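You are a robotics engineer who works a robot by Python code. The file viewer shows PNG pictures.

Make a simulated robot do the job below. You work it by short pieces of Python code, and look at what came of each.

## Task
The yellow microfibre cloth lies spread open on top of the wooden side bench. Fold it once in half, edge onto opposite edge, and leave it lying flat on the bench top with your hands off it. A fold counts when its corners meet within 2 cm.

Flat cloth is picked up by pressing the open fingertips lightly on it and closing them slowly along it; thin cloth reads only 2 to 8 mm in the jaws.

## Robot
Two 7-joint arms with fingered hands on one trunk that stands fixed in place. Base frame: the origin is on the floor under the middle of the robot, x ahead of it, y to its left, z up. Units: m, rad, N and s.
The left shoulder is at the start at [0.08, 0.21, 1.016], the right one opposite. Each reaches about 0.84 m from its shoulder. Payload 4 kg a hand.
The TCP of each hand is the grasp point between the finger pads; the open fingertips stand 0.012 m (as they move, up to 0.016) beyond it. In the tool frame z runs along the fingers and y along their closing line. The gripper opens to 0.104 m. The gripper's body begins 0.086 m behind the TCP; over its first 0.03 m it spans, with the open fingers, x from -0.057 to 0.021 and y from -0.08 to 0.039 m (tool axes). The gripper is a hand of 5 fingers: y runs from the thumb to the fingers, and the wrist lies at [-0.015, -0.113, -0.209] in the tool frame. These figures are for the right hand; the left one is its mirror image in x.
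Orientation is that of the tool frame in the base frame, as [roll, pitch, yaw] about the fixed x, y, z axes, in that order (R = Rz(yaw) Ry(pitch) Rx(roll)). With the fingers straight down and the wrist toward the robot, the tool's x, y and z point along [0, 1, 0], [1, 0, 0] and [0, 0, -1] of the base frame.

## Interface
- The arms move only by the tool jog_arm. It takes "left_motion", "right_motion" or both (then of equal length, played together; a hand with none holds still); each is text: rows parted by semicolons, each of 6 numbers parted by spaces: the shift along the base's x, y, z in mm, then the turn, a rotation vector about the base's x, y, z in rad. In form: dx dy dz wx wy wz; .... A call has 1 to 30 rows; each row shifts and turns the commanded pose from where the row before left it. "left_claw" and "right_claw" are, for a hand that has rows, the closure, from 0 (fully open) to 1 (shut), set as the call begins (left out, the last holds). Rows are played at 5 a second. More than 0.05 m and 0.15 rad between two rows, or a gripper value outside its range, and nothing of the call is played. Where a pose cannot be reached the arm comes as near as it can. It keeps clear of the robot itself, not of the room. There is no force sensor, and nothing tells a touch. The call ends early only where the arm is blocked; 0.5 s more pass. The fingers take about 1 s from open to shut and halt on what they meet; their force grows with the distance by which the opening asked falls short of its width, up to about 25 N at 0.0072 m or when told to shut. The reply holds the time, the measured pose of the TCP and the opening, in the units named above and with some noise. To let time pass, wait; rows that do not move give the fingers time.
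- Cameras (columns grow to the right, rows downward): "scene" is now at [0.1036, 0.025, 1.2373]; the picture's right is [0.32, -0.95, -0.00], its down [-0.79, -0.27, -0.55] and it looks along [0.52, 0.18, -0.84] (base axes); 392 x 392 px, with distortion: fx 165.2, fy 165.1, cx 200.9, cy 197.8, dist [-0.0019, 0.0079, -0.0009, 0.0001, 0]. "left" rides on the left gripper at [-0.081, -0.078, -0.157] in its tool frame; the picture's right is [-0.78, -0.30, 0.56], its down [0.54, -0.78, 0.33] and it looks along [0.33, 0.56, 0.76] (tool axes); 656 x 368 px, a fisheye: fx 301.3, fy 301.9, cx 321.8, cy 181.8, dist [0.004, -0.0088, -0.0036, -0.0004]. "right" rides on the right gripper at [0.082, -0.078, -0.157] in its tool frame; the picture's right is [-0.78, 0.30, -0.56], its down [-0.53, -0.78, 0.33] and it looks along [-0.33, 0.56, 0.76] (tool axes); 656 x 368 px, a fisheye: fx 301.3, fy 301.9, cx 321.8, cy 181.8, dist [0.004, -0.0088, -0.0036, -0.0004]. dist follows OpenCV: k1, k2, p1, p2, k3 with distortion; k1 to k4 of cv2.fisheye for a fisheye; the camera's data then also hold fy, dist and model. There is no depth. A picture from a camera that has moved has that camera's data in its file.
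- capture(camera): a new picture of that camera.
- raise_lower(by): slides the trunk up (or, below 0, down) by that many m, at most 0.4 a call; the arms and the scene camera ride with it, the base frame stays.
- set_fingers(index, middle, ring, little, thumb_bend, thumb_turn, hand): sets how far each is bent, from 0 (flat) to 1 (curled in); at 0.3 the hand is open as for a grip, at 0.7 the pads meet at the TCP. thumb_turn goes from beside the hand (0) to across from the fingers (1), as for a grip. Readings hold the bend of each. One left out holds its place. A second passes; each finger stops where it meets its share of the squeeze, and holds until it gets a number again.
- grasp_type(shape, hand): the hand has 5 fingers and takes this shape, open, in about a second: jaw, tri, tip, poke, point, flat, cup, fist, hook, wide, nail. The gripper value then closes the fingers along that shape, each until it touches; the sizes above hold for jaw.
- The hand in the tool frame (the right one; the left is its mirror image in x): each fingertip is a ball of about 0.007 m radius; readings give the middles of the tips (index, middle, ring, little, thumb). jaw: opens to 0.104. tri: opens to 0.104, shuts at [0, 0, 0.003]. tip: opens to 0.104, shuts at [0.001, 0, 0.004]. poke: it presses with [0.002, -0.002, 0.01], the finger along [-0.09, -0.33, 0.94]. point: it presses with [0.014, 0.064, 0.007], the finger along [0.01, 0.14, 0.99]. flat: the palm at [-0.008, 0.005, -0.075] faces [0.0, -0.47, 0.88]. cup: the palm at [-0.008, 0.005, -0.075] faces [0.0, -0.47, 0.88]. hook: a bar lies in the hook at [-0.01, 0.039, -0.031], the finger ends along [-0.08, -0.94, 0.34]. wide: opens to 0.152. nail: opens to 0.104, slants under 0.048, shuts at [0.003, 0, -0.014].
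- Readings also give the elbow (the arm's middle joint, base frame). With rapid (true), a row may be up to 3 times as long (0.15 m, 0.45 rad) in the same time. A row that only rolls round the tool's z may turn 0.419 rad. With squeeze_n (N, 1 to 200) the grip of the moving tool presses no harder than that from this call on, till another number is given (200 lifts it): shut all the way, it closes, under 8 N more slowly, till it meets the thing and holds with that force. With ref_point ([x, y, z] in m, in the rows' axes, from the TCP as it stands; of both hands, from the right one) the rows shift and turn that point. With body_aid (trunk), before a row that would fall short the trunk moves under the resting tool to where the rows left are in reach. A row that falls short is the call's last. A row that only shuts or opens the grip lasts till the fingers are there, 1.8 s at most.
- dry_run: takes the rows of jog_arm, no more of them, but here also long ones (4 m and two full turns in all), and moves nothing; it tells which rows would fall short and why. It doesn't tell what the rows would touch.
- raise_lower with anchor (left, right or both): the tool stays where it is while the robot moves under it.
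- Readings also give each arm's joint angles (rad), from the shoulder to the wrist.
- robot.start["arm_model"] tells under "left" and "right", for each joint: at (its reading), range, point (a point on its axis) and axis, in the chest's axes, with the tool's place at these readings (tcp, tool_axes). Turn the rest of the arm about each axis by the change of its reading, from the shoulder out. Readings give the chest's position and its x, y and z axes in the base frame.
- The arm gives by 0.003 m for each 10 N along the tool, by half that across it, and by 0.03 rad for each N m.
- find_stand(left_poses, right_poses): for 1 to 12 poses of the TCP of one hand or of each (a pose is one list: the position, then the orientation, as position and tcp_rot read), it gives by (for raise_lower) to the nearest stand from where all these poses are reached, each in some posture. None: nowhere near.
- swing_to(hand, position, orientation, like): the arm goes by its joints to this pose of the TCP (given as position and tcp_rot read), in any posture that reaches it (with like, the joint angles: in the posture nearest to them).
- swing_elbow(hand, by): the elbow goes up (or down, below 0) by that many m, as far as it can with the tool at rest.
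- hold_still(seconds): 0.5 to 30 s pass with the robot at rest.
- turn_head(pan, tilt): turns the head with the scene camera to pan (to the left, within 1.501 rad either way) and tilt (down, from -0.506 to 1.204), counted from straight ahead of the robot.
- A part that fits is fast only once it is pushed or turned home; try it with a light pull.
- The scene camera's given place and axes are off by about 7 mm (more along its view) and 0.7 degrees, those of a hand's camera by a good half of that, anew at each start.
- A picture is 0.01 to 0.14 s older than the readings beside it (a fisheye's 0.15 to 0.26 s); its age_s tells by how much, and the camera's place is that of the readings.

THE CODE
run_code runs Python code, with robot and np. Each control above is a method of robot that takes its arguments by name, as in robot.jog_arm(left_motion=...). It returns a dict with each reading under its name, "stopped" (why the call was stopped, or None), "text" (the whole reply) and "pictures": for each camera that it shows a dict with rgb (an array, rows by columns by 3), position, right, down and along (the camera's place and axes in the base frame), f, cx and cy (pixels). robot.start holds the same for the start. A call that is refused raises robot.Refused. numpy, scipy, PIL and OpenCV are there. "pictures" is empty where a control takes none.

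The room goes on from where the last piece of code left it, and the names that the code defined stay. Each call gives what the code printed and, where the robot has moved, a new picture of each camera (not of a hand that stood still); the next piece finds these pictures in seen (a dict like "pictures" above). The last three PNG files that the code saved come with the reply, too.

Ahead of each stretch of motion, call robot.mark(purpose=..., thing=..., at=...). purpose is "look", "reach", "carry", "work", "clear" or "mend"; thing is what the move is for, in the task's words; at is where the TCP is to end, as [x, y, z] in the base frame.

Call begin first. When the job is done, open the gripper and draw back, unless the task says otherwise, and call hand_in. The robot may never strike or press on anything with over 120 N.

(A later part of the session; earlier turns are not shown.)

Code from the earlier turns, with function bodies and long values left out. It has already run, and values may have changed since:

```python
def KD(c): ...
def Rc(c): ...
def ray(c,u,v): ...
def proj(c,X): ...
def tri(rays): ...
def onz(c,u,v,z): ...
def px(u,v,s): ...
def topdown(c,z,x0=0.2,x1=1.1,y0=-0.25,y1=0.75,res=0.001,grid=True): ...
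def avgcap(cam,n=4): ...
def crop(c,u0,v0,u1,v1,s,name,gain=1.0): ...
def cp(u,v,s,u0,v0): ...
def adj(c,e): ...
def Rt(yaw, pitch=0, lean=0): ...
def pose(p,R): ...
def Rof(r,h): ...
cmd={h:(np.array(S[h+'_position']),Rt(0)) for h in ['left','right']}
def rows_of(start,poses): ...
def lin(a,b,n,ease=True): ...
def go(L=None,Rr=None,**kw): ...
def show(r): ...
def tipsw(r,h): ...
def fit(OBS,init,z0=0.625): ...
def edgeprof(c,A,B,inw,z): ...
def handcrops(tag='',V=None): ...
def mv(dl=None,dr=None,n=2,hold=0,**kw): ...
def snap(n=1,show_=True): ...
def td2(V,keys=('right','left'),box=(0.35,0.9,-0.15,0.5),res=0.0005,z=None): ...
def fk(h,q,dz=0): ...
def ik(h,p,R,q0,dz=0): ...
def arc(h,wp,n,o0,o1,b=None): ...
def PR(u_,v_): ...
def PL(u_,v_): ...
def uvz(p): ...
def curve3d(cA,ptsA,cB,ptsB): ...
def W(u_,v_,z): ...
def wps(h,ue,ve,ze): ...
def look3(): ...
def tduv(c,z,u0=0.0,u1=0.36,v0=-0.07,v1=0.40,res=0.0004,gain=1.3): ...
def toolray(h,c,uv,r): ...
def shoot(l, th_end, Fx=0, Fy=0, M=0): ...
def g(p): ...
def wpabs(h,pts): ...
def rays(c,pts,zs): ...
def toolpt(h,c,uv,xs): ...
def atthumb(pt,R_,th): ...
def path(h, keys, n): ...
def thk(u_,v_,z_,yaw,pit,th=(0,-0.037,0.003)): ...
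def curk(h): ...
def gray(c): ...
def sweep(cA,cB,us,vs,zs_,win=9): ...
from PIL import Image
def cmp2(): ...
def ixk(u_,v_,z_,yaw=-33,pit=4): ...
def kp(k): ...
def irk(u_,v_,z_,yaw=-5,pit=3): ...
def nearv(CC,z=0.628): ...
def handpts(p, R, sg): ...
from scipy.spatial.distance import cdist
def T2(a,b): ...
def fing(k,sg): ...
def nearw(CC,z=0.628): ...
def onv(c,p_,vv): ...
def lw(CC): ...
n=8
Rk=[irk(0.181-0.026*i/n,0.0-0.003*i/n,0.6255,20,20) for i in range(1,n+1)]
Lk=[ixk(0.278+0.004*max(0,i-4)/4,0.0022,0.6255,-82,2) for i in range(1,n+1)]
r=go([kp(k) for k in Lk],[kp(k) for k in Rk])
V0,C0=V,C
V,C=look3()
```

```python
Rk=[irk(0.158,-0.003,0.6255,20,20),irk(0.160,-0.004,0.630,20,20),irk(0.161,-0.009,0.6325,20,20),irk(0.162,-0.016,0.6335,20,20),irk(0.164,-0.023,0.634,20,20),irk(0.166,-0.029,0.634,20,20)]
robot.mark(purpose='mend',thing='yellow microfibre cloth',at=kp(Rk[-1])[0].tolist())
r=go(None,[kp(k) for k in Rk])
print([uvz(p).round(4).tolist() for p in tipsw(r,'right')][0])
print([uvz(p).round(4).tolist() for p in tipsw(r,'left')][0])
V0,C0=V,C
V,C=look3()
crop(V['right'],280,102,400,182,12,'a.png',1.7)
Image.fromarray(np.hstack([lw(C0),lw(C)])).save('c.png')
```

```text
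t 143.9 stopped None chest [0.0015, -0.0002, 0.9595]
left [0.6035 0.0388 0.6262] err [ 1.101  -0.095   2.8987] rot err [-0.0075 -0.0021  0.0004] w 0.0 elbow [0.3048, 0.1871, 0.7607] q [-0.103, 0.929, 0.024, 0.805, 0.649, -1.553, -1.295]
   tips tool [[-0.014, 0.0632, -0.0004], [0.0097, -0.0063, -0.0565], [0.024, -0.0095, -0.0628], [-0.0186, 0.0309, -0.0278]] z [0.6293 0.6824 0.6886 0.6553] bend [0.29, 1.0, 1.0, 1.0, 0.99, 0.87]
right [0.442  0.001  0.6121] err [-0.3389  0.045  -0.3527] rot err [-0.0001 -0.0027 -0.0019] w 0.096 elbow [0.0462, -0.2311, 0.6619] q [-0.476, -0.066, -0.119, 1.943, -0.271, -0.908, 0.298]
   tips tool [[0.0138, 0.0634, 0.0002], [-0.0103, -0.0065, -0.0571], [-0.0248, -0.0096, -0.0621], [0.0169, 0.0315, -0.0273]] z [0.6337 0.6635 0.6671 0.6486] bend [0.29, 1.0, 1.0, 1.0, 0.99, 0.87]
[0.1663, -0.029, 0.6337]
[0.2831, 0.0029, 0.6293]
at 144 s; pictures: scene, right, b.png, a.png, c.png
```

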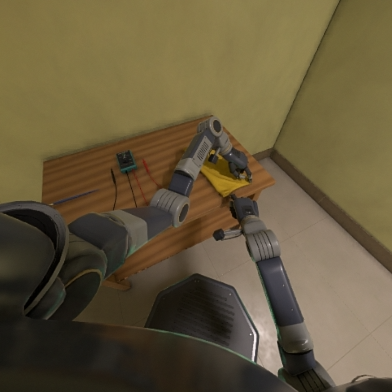

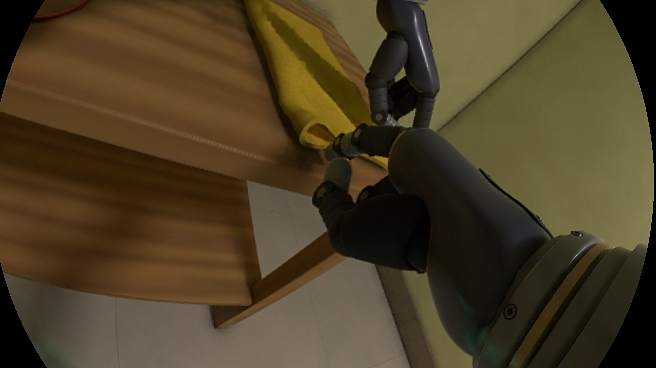

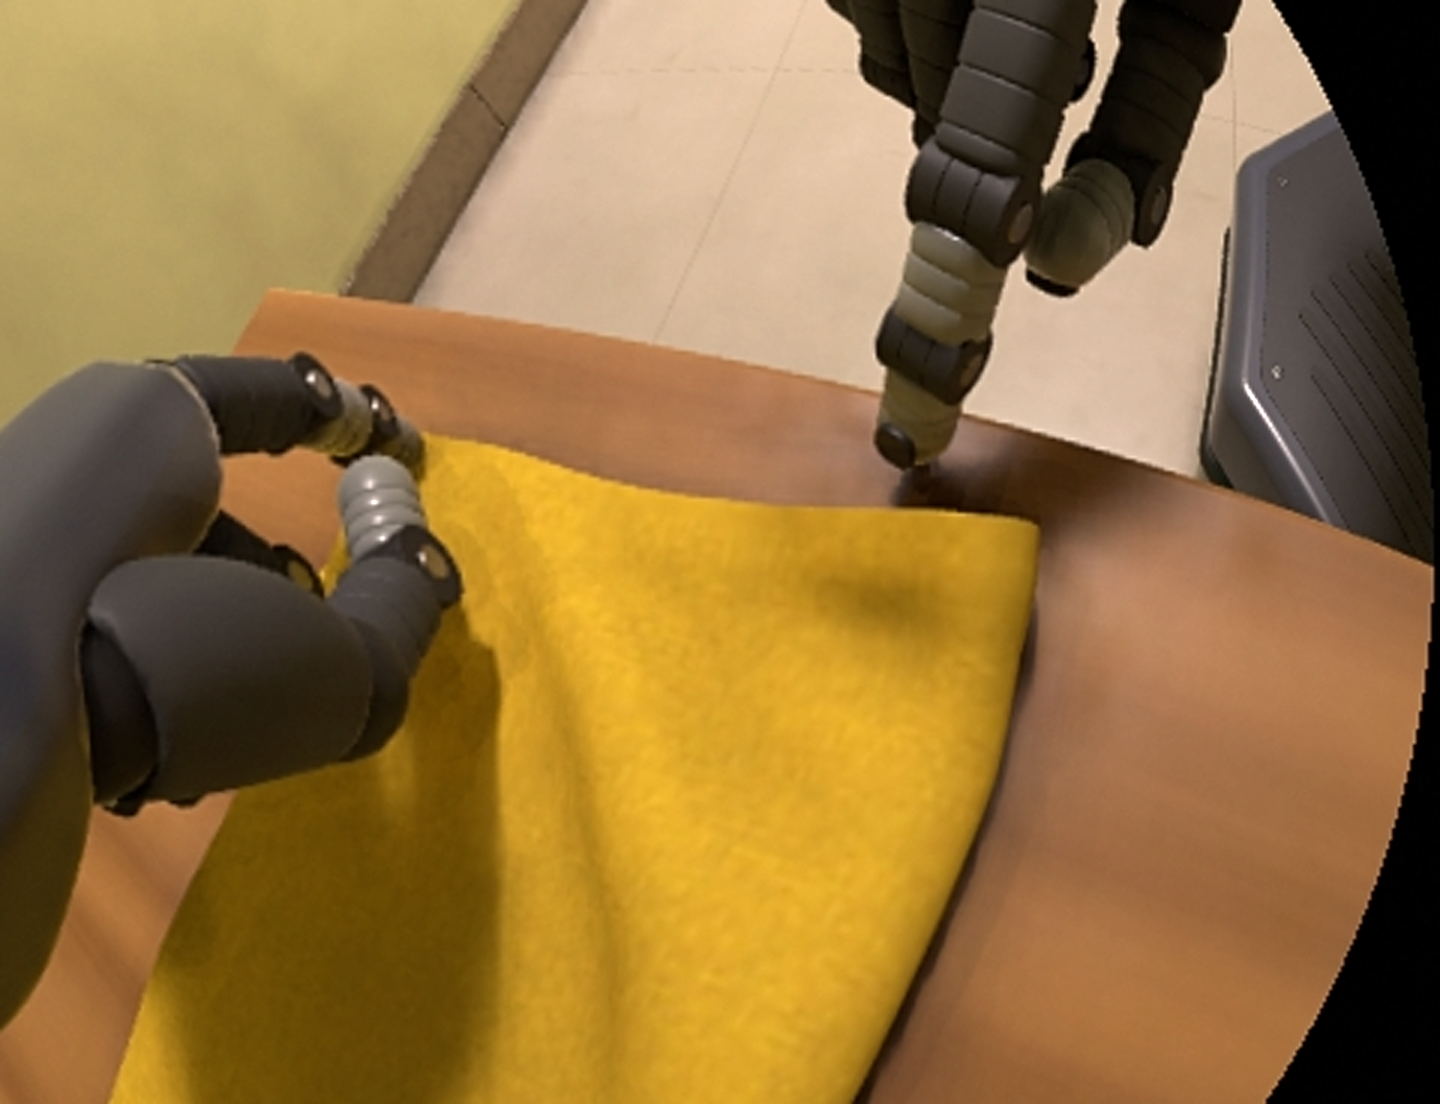

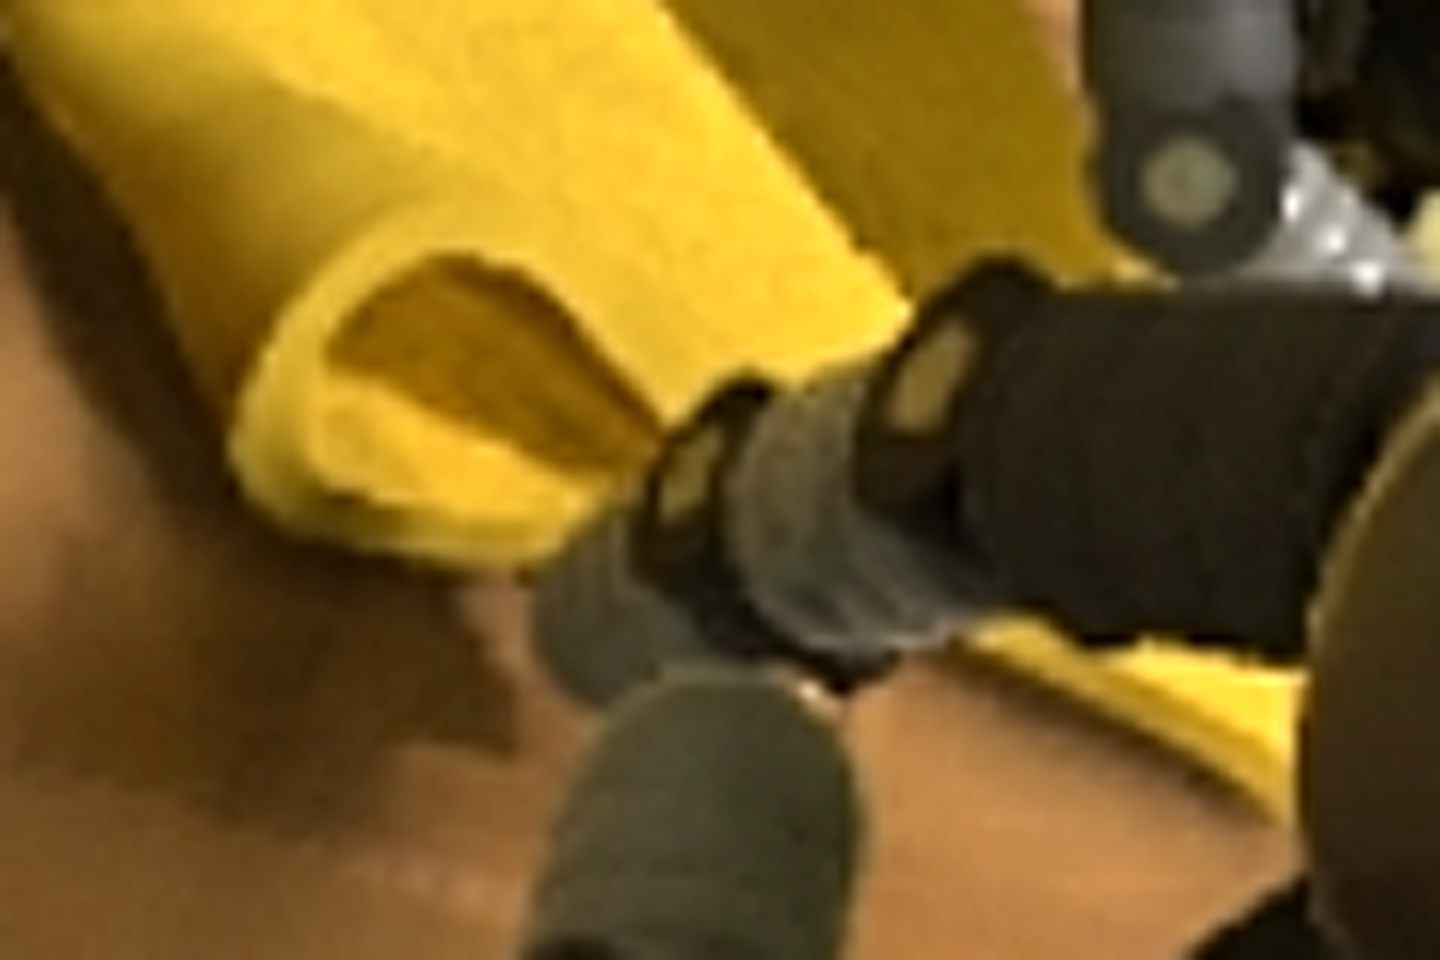

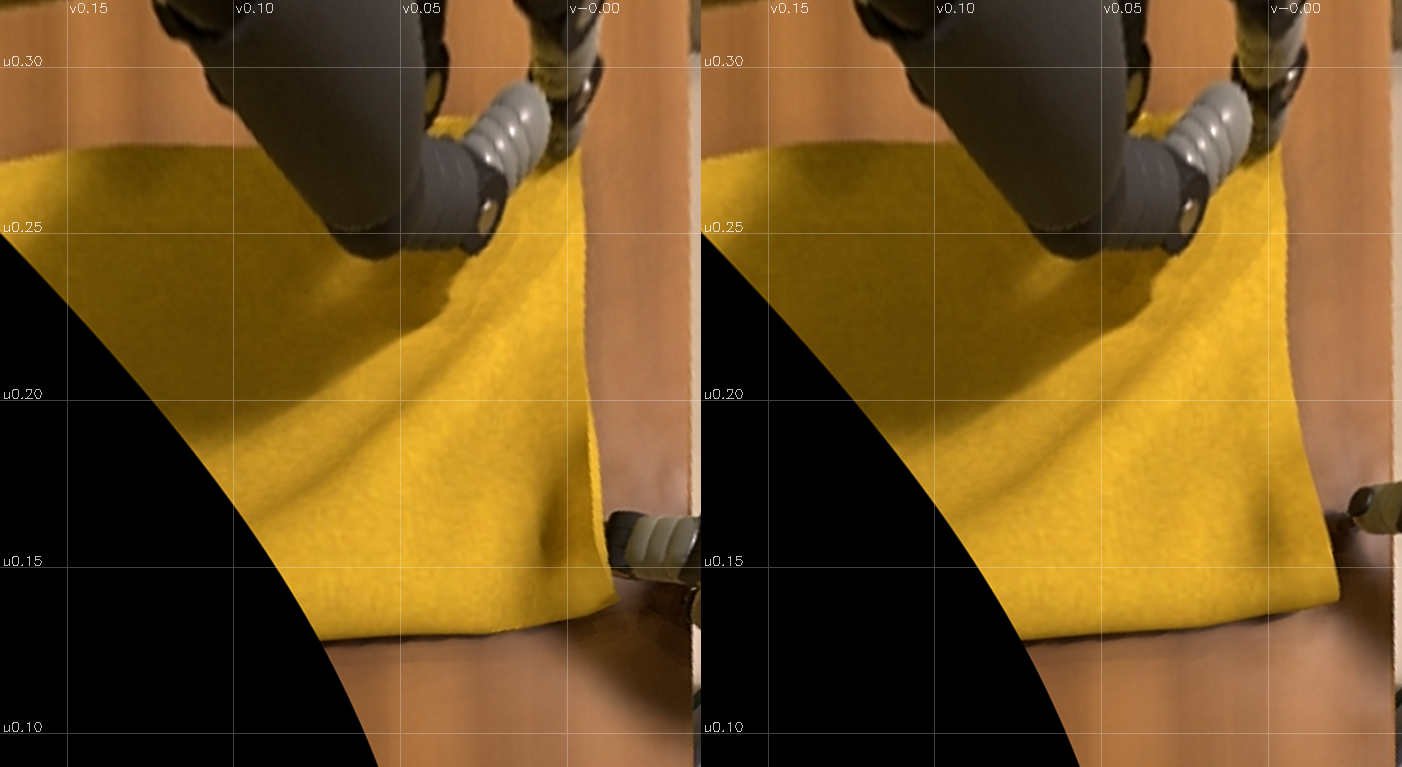

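```python
def Q(x,y): return cp(x,y,12,280,102)
print('lower rim'); rays(C['right'],[Q(300,540),Q(400,560),Q(520,570),Q(960,640),Q(1150,730),Q(1290,825)],[0.621,0.6225])
for nm,p_,vv in [('fold out',(232,450),-0.02),('fold in',(320,440),-0.019),('top in',(450,258),-0.010),('in',(550,295),-0.008),('in',(600,360),-0.008),('in',(660,430),-0.008),('bot up',(450,510),-0.016),('bot up',(560,520),-0.013)]: print(nm,onv(C['right'],Q(*p_),vv))
A=[Q(*p_) for p_ in [(330,275),(400,215),(470,200),(560,240),(630,315),(690,385)]]
B=[PL(*p_) for p_ in [(560,467),(640,490),(720,500),(800,506),(880,508),(960,513),(1020,518),(1040,527)]]
curve3d(C['right'],A,C['left'],B)
print('R tip',T2((995,460),(915,435)))
```

```text
lower rim
   [[0.157, -0.014, 0.621], [0.155, -0.016, 0.622]]
   [[0.166, -0.012, 0.621], [0.164, -0.014, 0.622]]
   [[0.178, -0.008, 0.621], [0.176, -0.01, 0.622]]
   [[0.231, 0.006, 0.621], [0.228, 0.003, 0.622]]
   [[0.255, 0.005, 0.621], [0.252, 0.002, 0.622]]
   [[0.273, -0.0, 0.621], [0.27, -0.003, 0.622]]
fold out [ 0.143  -0.02    0.6298]
fold in [ 0.1483 -0.019   0.6322]
top in [ 0.1533 -0.01    0.6424]
in [ 0.1629 -0.008   0.6418]
in [ 0.1699 -0.008   0.6389]
in [ 0.1782 -0.008   0.6358]
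bot up [ 0.1625 -0.016   0.6288]
bot up [ 0.1728 -0.013   0.6293]
[[0.143, -0.016, 0.641]]
[[0.145, -0.013, 0.646]]
[[0.15, -0.012, 0.648]]
[[0.159, -0.01, 0.647]]
[[0.168, -0.009, 0.643]]
[[0.178, -0.008, 0.64]]
R tip (array([ 0.1659, -0.0287,  0.6348]), [0.0014, 0.0014])
at 144 s; pictures: none, as the robot has not moved
```

```python
Rk=[irk(0.170,-0.024,0.6342,20,20),irk(0.1715,-0.017,0.634,20,20),irk(0.172,-0.011,0.6338,20,20),irk(0.172,-0.006,0.6335,20,20),irk(0.172,-0.004,0.631,20,20),irk(0.172,-0.004,0.628,20,20),irk(0.172,-0.004,0.6255,20,20)]
robot.mark(purpose='mend',thing='yellow microfibre cloth',at=kp(Rk[-1])[0].tolist())
r=go(None,[kp(k) for k in Rk])
print([uvz(p).round(4).tolist() for p in tipsw(r,'right')][0])
V0,C0=V,C
V,C=look3()
crop(V['right'],280,102,400,182,12,'a.png',1.7)
Image.fromarray(np.hstack([lw(C0),lw(C)])).save('c.png')
```

```text
t 145.7 stopped None chest [0.0012, -0.0002, 0.9596]
left [0.6036 0.0391 0.6262] err [1.201  0.205  2.8987] rot err [-0.0076 -0.0011  0.0004] w 0.096 elbow [0.3048, 0.1871, 0.7607] q [-0.103, 0.929, 0.024, 0.805, 0.648, -1.553, -1.295]
   tips tool [[-0.014, 0.0632, -0.0004], [0.0097, -0.0063, -0.0565], [0.024, -0.0095, -0.0628], [-0.0186, 0.0309, -0.0278]] z [0.6293 0.6824 0.6885 0.6553] bend [0.29, 1.0, 1.0, 1.0, 0.99, 0.87]
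right [0.4625 0.0145 0.6055] err [-1.7592  0.11    1.5473] rot err [ 0.0064 -0.0089  0.0001] w 0.0 elbow [0.0671, -0.2211, 0.6599] q [-0.476, 0.005, -0.122, 1.847, -0.274, -0.876, 0.316]
   tips tool [[0.0138, 0.0644, -0.0006], [-0.0103, -0.0065, -0.0571], [-0.0248, -0.0096, -0.0621], [0.0169, 0.0315, -0.0273]] z [0.6288 0.6566 0.6602 0.6422] bend [0.27, 1.0, 1.0, 1.0, 0.99, 0.87]
[0.1715, -0.0046, 0.6288]
at 146 s; pictures: scene, right, left, b.png, a.png, c.png
```

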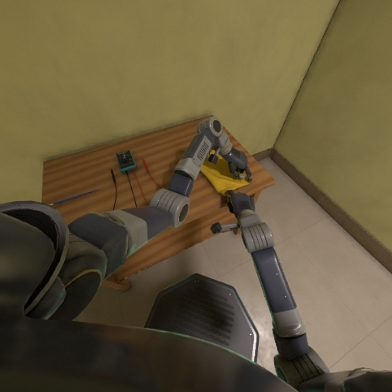

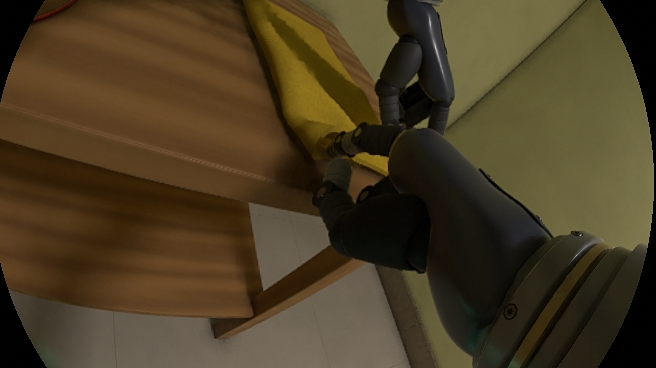

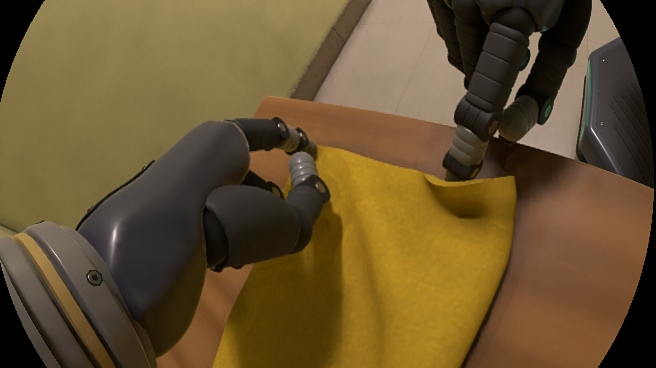

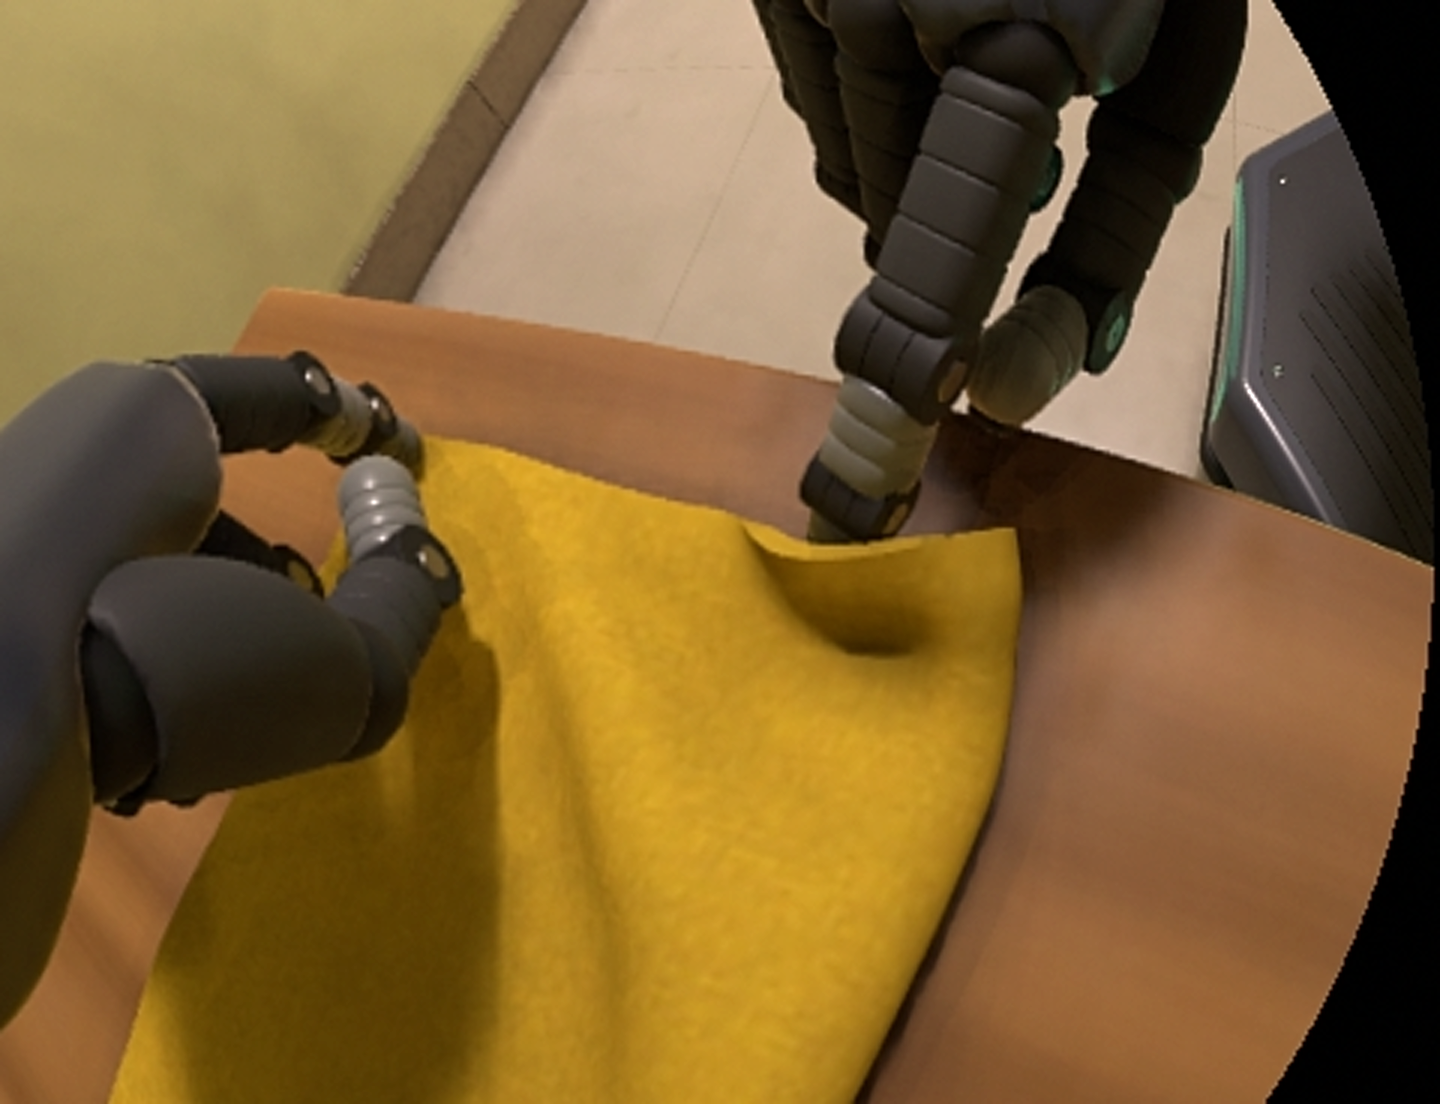

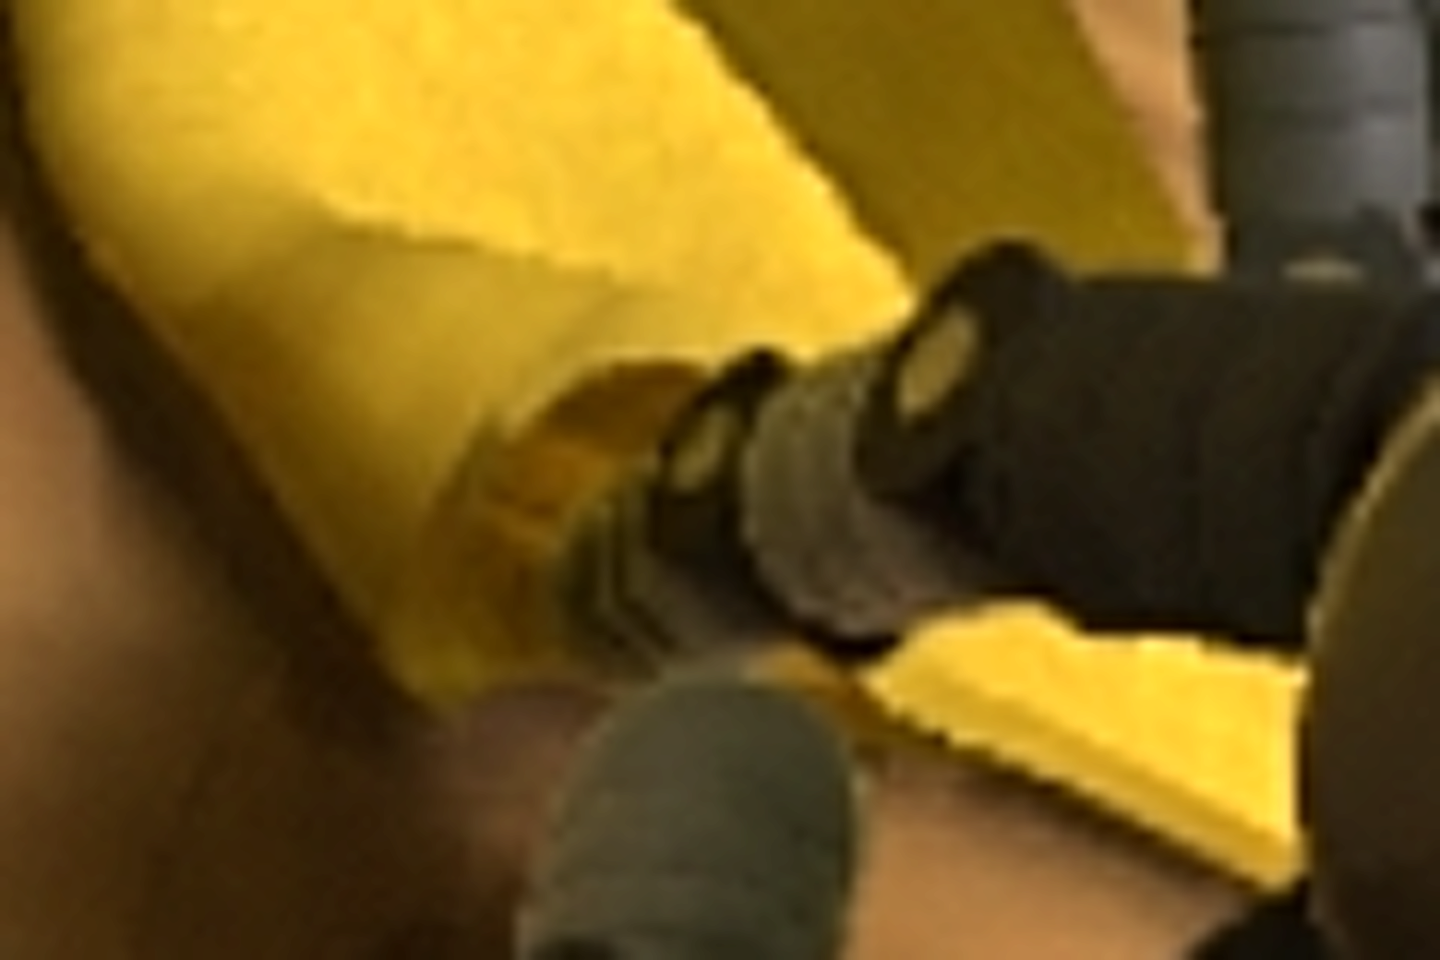

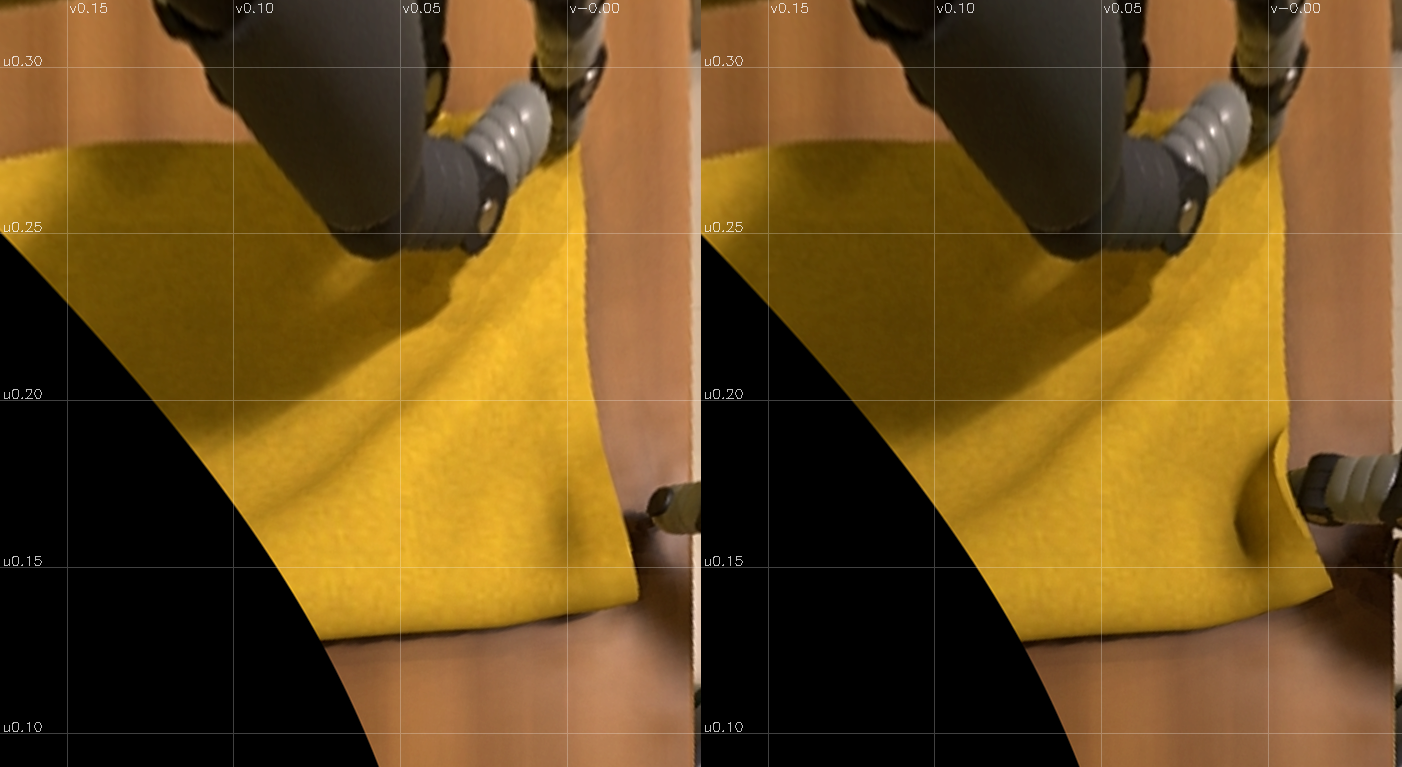

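```python
n=7
Lk=[ixk(0.282+0.018*i/n,0.0022+0.002*i/n,0.6255,-82,2) for i in range(1,n+1)]
robot.mark(purpose='mend',thing='yellow microfibre cloth',at=kp(Lk[-1])[0].tolist())
r=go([kp(k) for k in Lk],None)
print([uvz(p).round(4).tolist() for p in tipsw(r,'right')][0])
print([uvz(p).round(4).tolist() for p in tipsw(r,'left')][0])
V0,C0=V,C
V,C=look3()
def lw(CC): return tduv(CC['left'],0.628,u0=0.10,u1=0.33,v0=-0.04,v1=0.19,res=0.0003,gain=1.5)
Image.fromarray(np.hstack([lw(C0),lw(C)])).save('c.png')
```

```text
t 147.6 stopped None chest [0.0012, -0.0001, 0.9596]
left [0.6156 0.027  0.6264] err [-0.9411 -0.5813  3.0987] rot err [-0.0109  0.0005  0.0024] w 0.0 elbow [0.3185, 0.1815, 0.778] q [-0.119, 0.991, 0.023, 0.691, 0.649, -1.504, -1.311]
   tips tool [[-0.014, 0.0632, -0.0004], [0.0097, -0.0063, -0.0565], [0.024, -0.0095, -0.0628], [-0.0186, 0.0309, -0.0278]] z [0.6297 0.6825 0.6887 0.6556] bend [0.29, 1.0, 1.0, 1.0, 0.99, 0.87]
right [0.4641 0.0151 0.606 ] err [-0.1592  0.71    2.0473] rot err [ 0.0084 -0.0114 -0.0019] w 0.0958 elbow [0.0671, -0.2232, 0.6576] q [-0.476, 0.005, -0.12, 1.847, -0.276, -0.874, 0.318]
   tips tool [[0.014, 0.0629, 0.0002], [-0.0103, -0.0065, -0.0571], [-0.0248, -0.0096, -0.0621], [0.0169, 0.0315, -0.0273]] z [0.6282 0.657  0.6606 0.6428] bend [0.29, 1.0, 1.0, 1.0, 0.99, 0.87]
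[0.1716, -0.004, 0.6282]
[0.3, 0.0032, 0.6297]
at 148 s; pictures: scene, right, left, a.png, b.png, c.png
```

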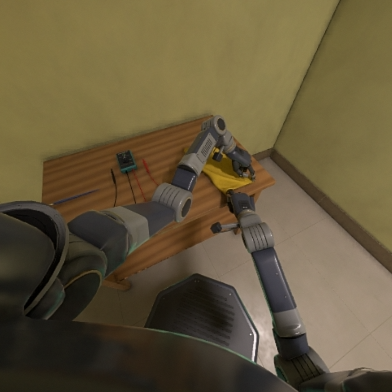

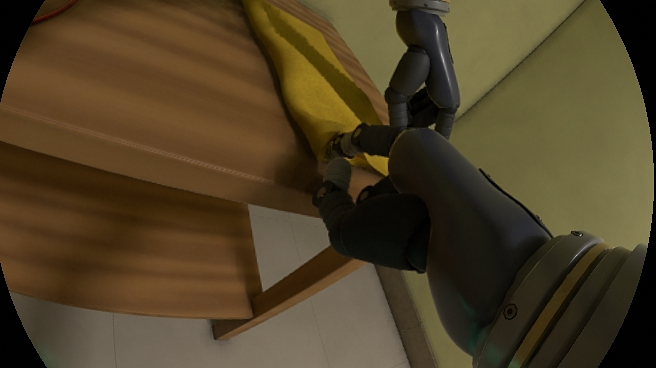

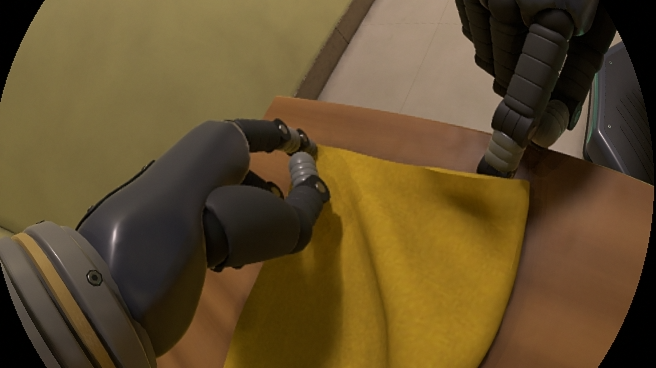

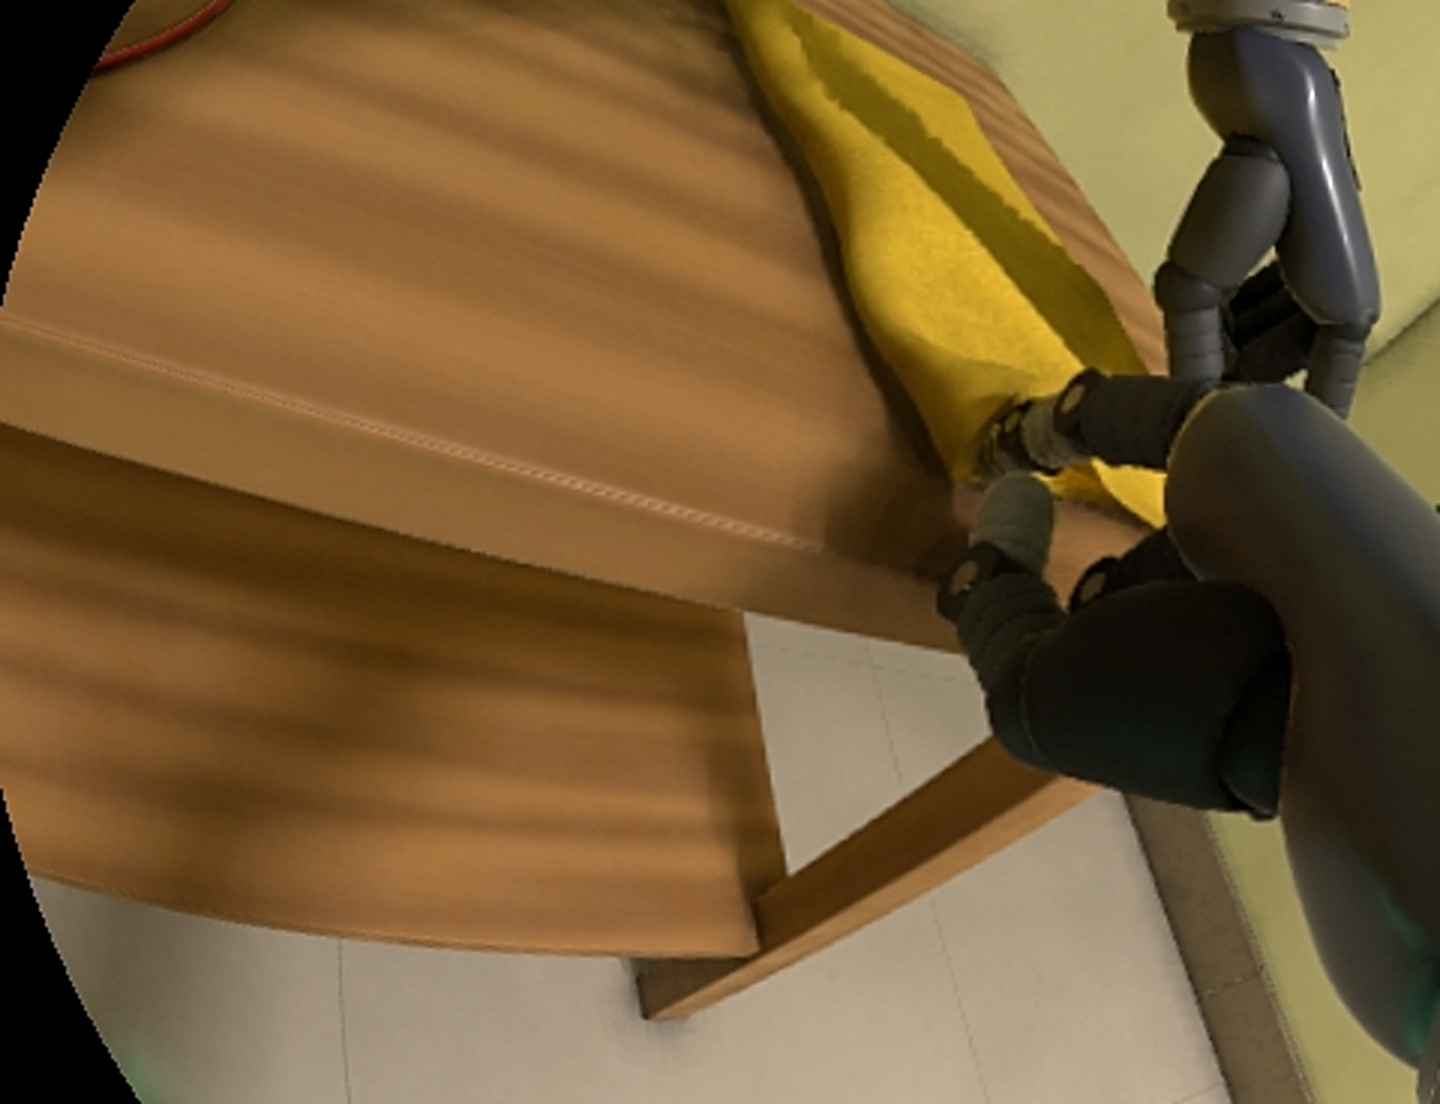

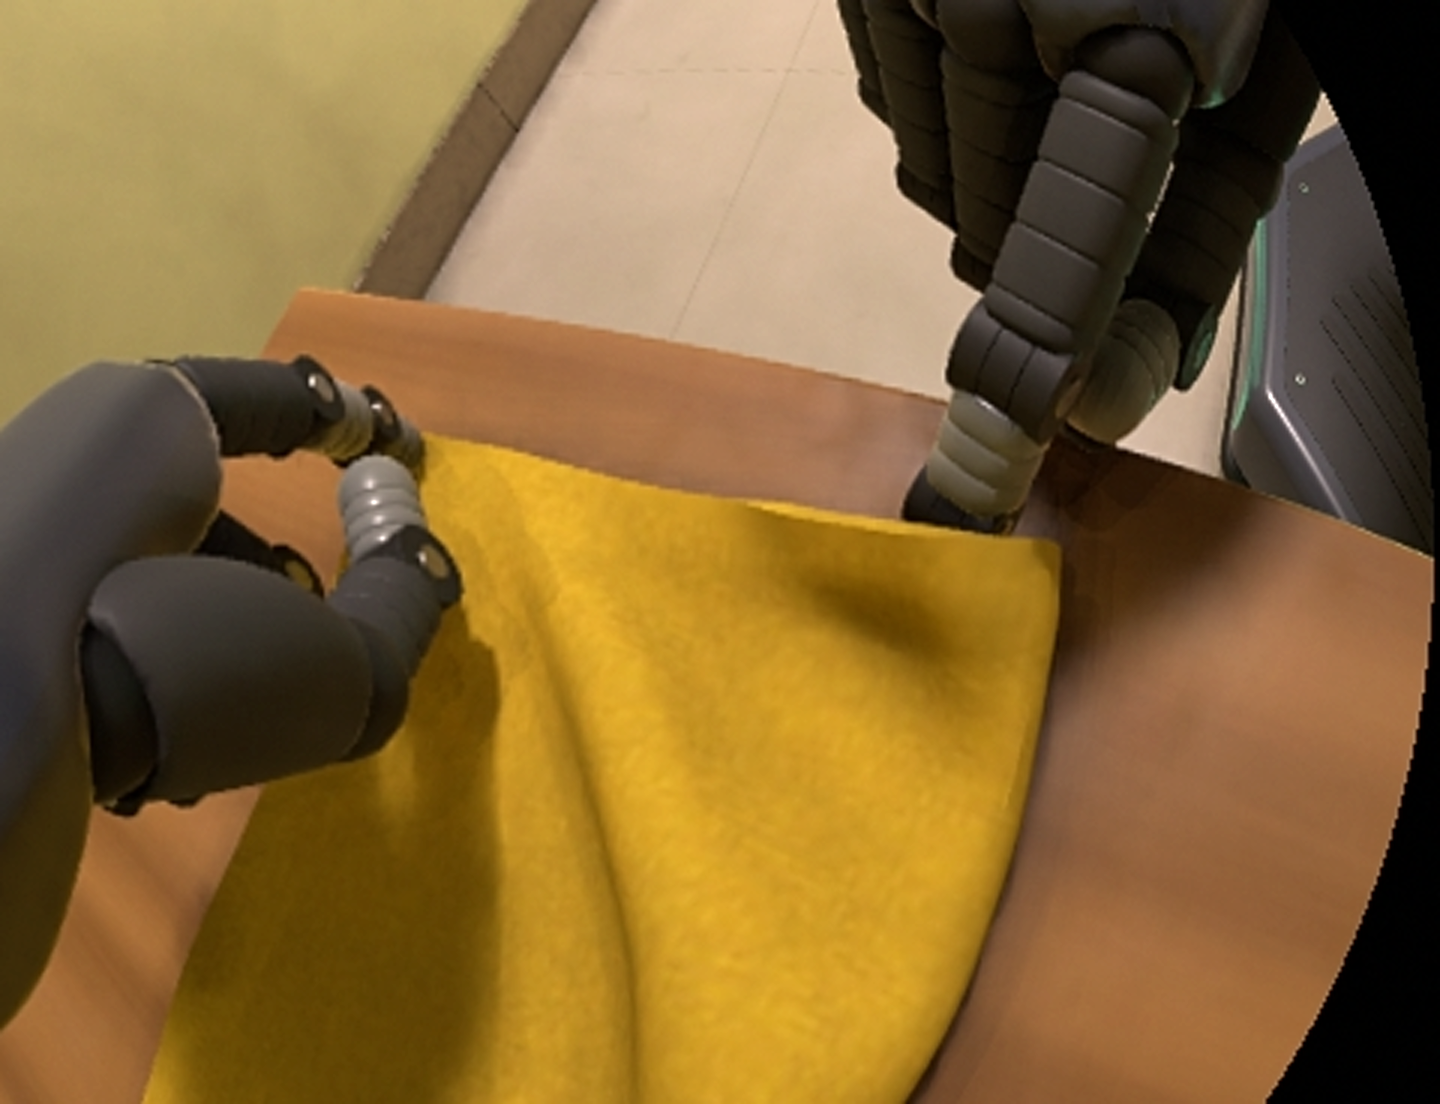

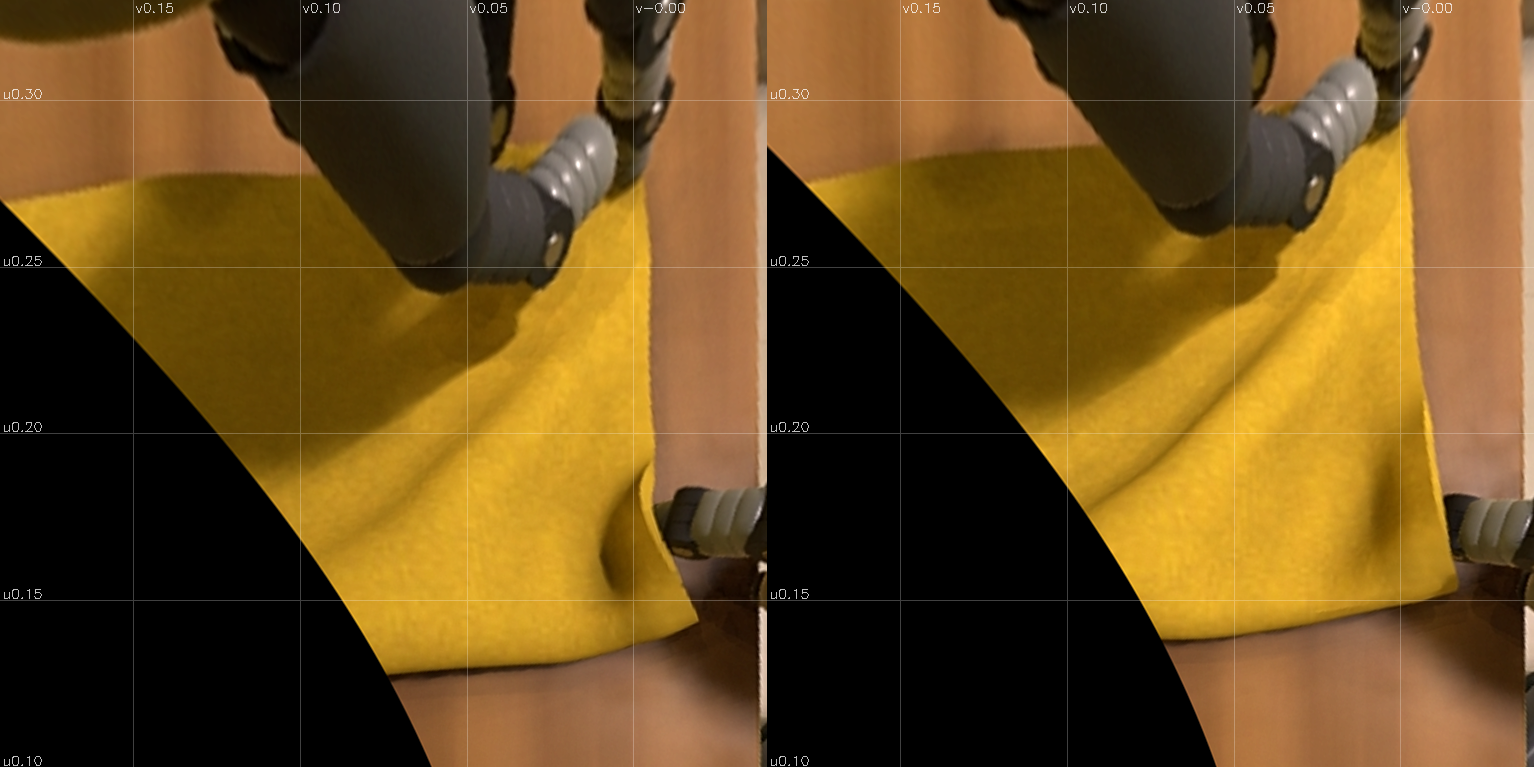

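```python
n=7
Lk=[ixk(0.300-0.002*(i/n)**2,0.0042+0.022*i/n,0.6255,-82,2) for i in range(1,n+1)]
robot.mark(purpose='mend',thing='yellow microfibre cloth',at=kp(Lk[-1])[0].tolist())
r=go([kp(k) for k in Lk],None)
print([uvz(p).round(4).tolist() for p in tipsw(r,'right')][0])
print([uvz(p).round(4).tolist() for p in tipsw(r,'left')][0])
V0,C0=V,C
V,C=look3()
Image.fromarray(np.hstack([lw(C0),lw(C)])).save('c.png')
```

```text
t 149.5 stopped None chest [0.0013, -0.0003, 0.9596]
left [0.631  0.0436 0.627 ] err [ 0.3168 -0.9519  3.6987] rot err [-0.0056 -0.0008  0.0034] w 0.096 elbow [0.3324, 0.1868, 0.7955] q [-0.086, 1.054, 0.026, 0.578, 0.651, -1.484, -1.368]
   tips tool [[-0.0145, 0.0618, -0.0002], [0.0097, -0.0063, -0.0565], [0.024, -0.0095, -0.0628], [-0.0186, 0.0309, -0.0278]] z [0.6297 0.6832 0.6894 0.656 ] bend [0.29, 1.0, 1.0, 1.0, 0.99, 0.87]
right [0.464  0.0152 0.6064] err [-0.2592  0.81    2.4473] rot err [ 0.0091 -0.0132 -0.0019] w 0.0 elbow [0.0665, -0.2228, 0.6578] q [-0.476, 0.005, -0.122, 1.848, -0.276, -0.873, 0.318]
   tips tool [[0.014, 0.0629, 0.0002], [-0.0103, -0.0065, -0.0571], [-0.0248, -0.0096, -0.0621], [0.0169, 0.0315, -0.0273]] z [0.6287 0.6574 0.6609 0.6432] bend [0.29, 1.0, 1.0, 1.0, 0.99, 0.87]
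[0.1715, -0.0041, 0.6287]
[0.2978, 0.0263, 0.6297]
at 149 s; pictures: scene, right, left, a.png, b.png, c.png
```

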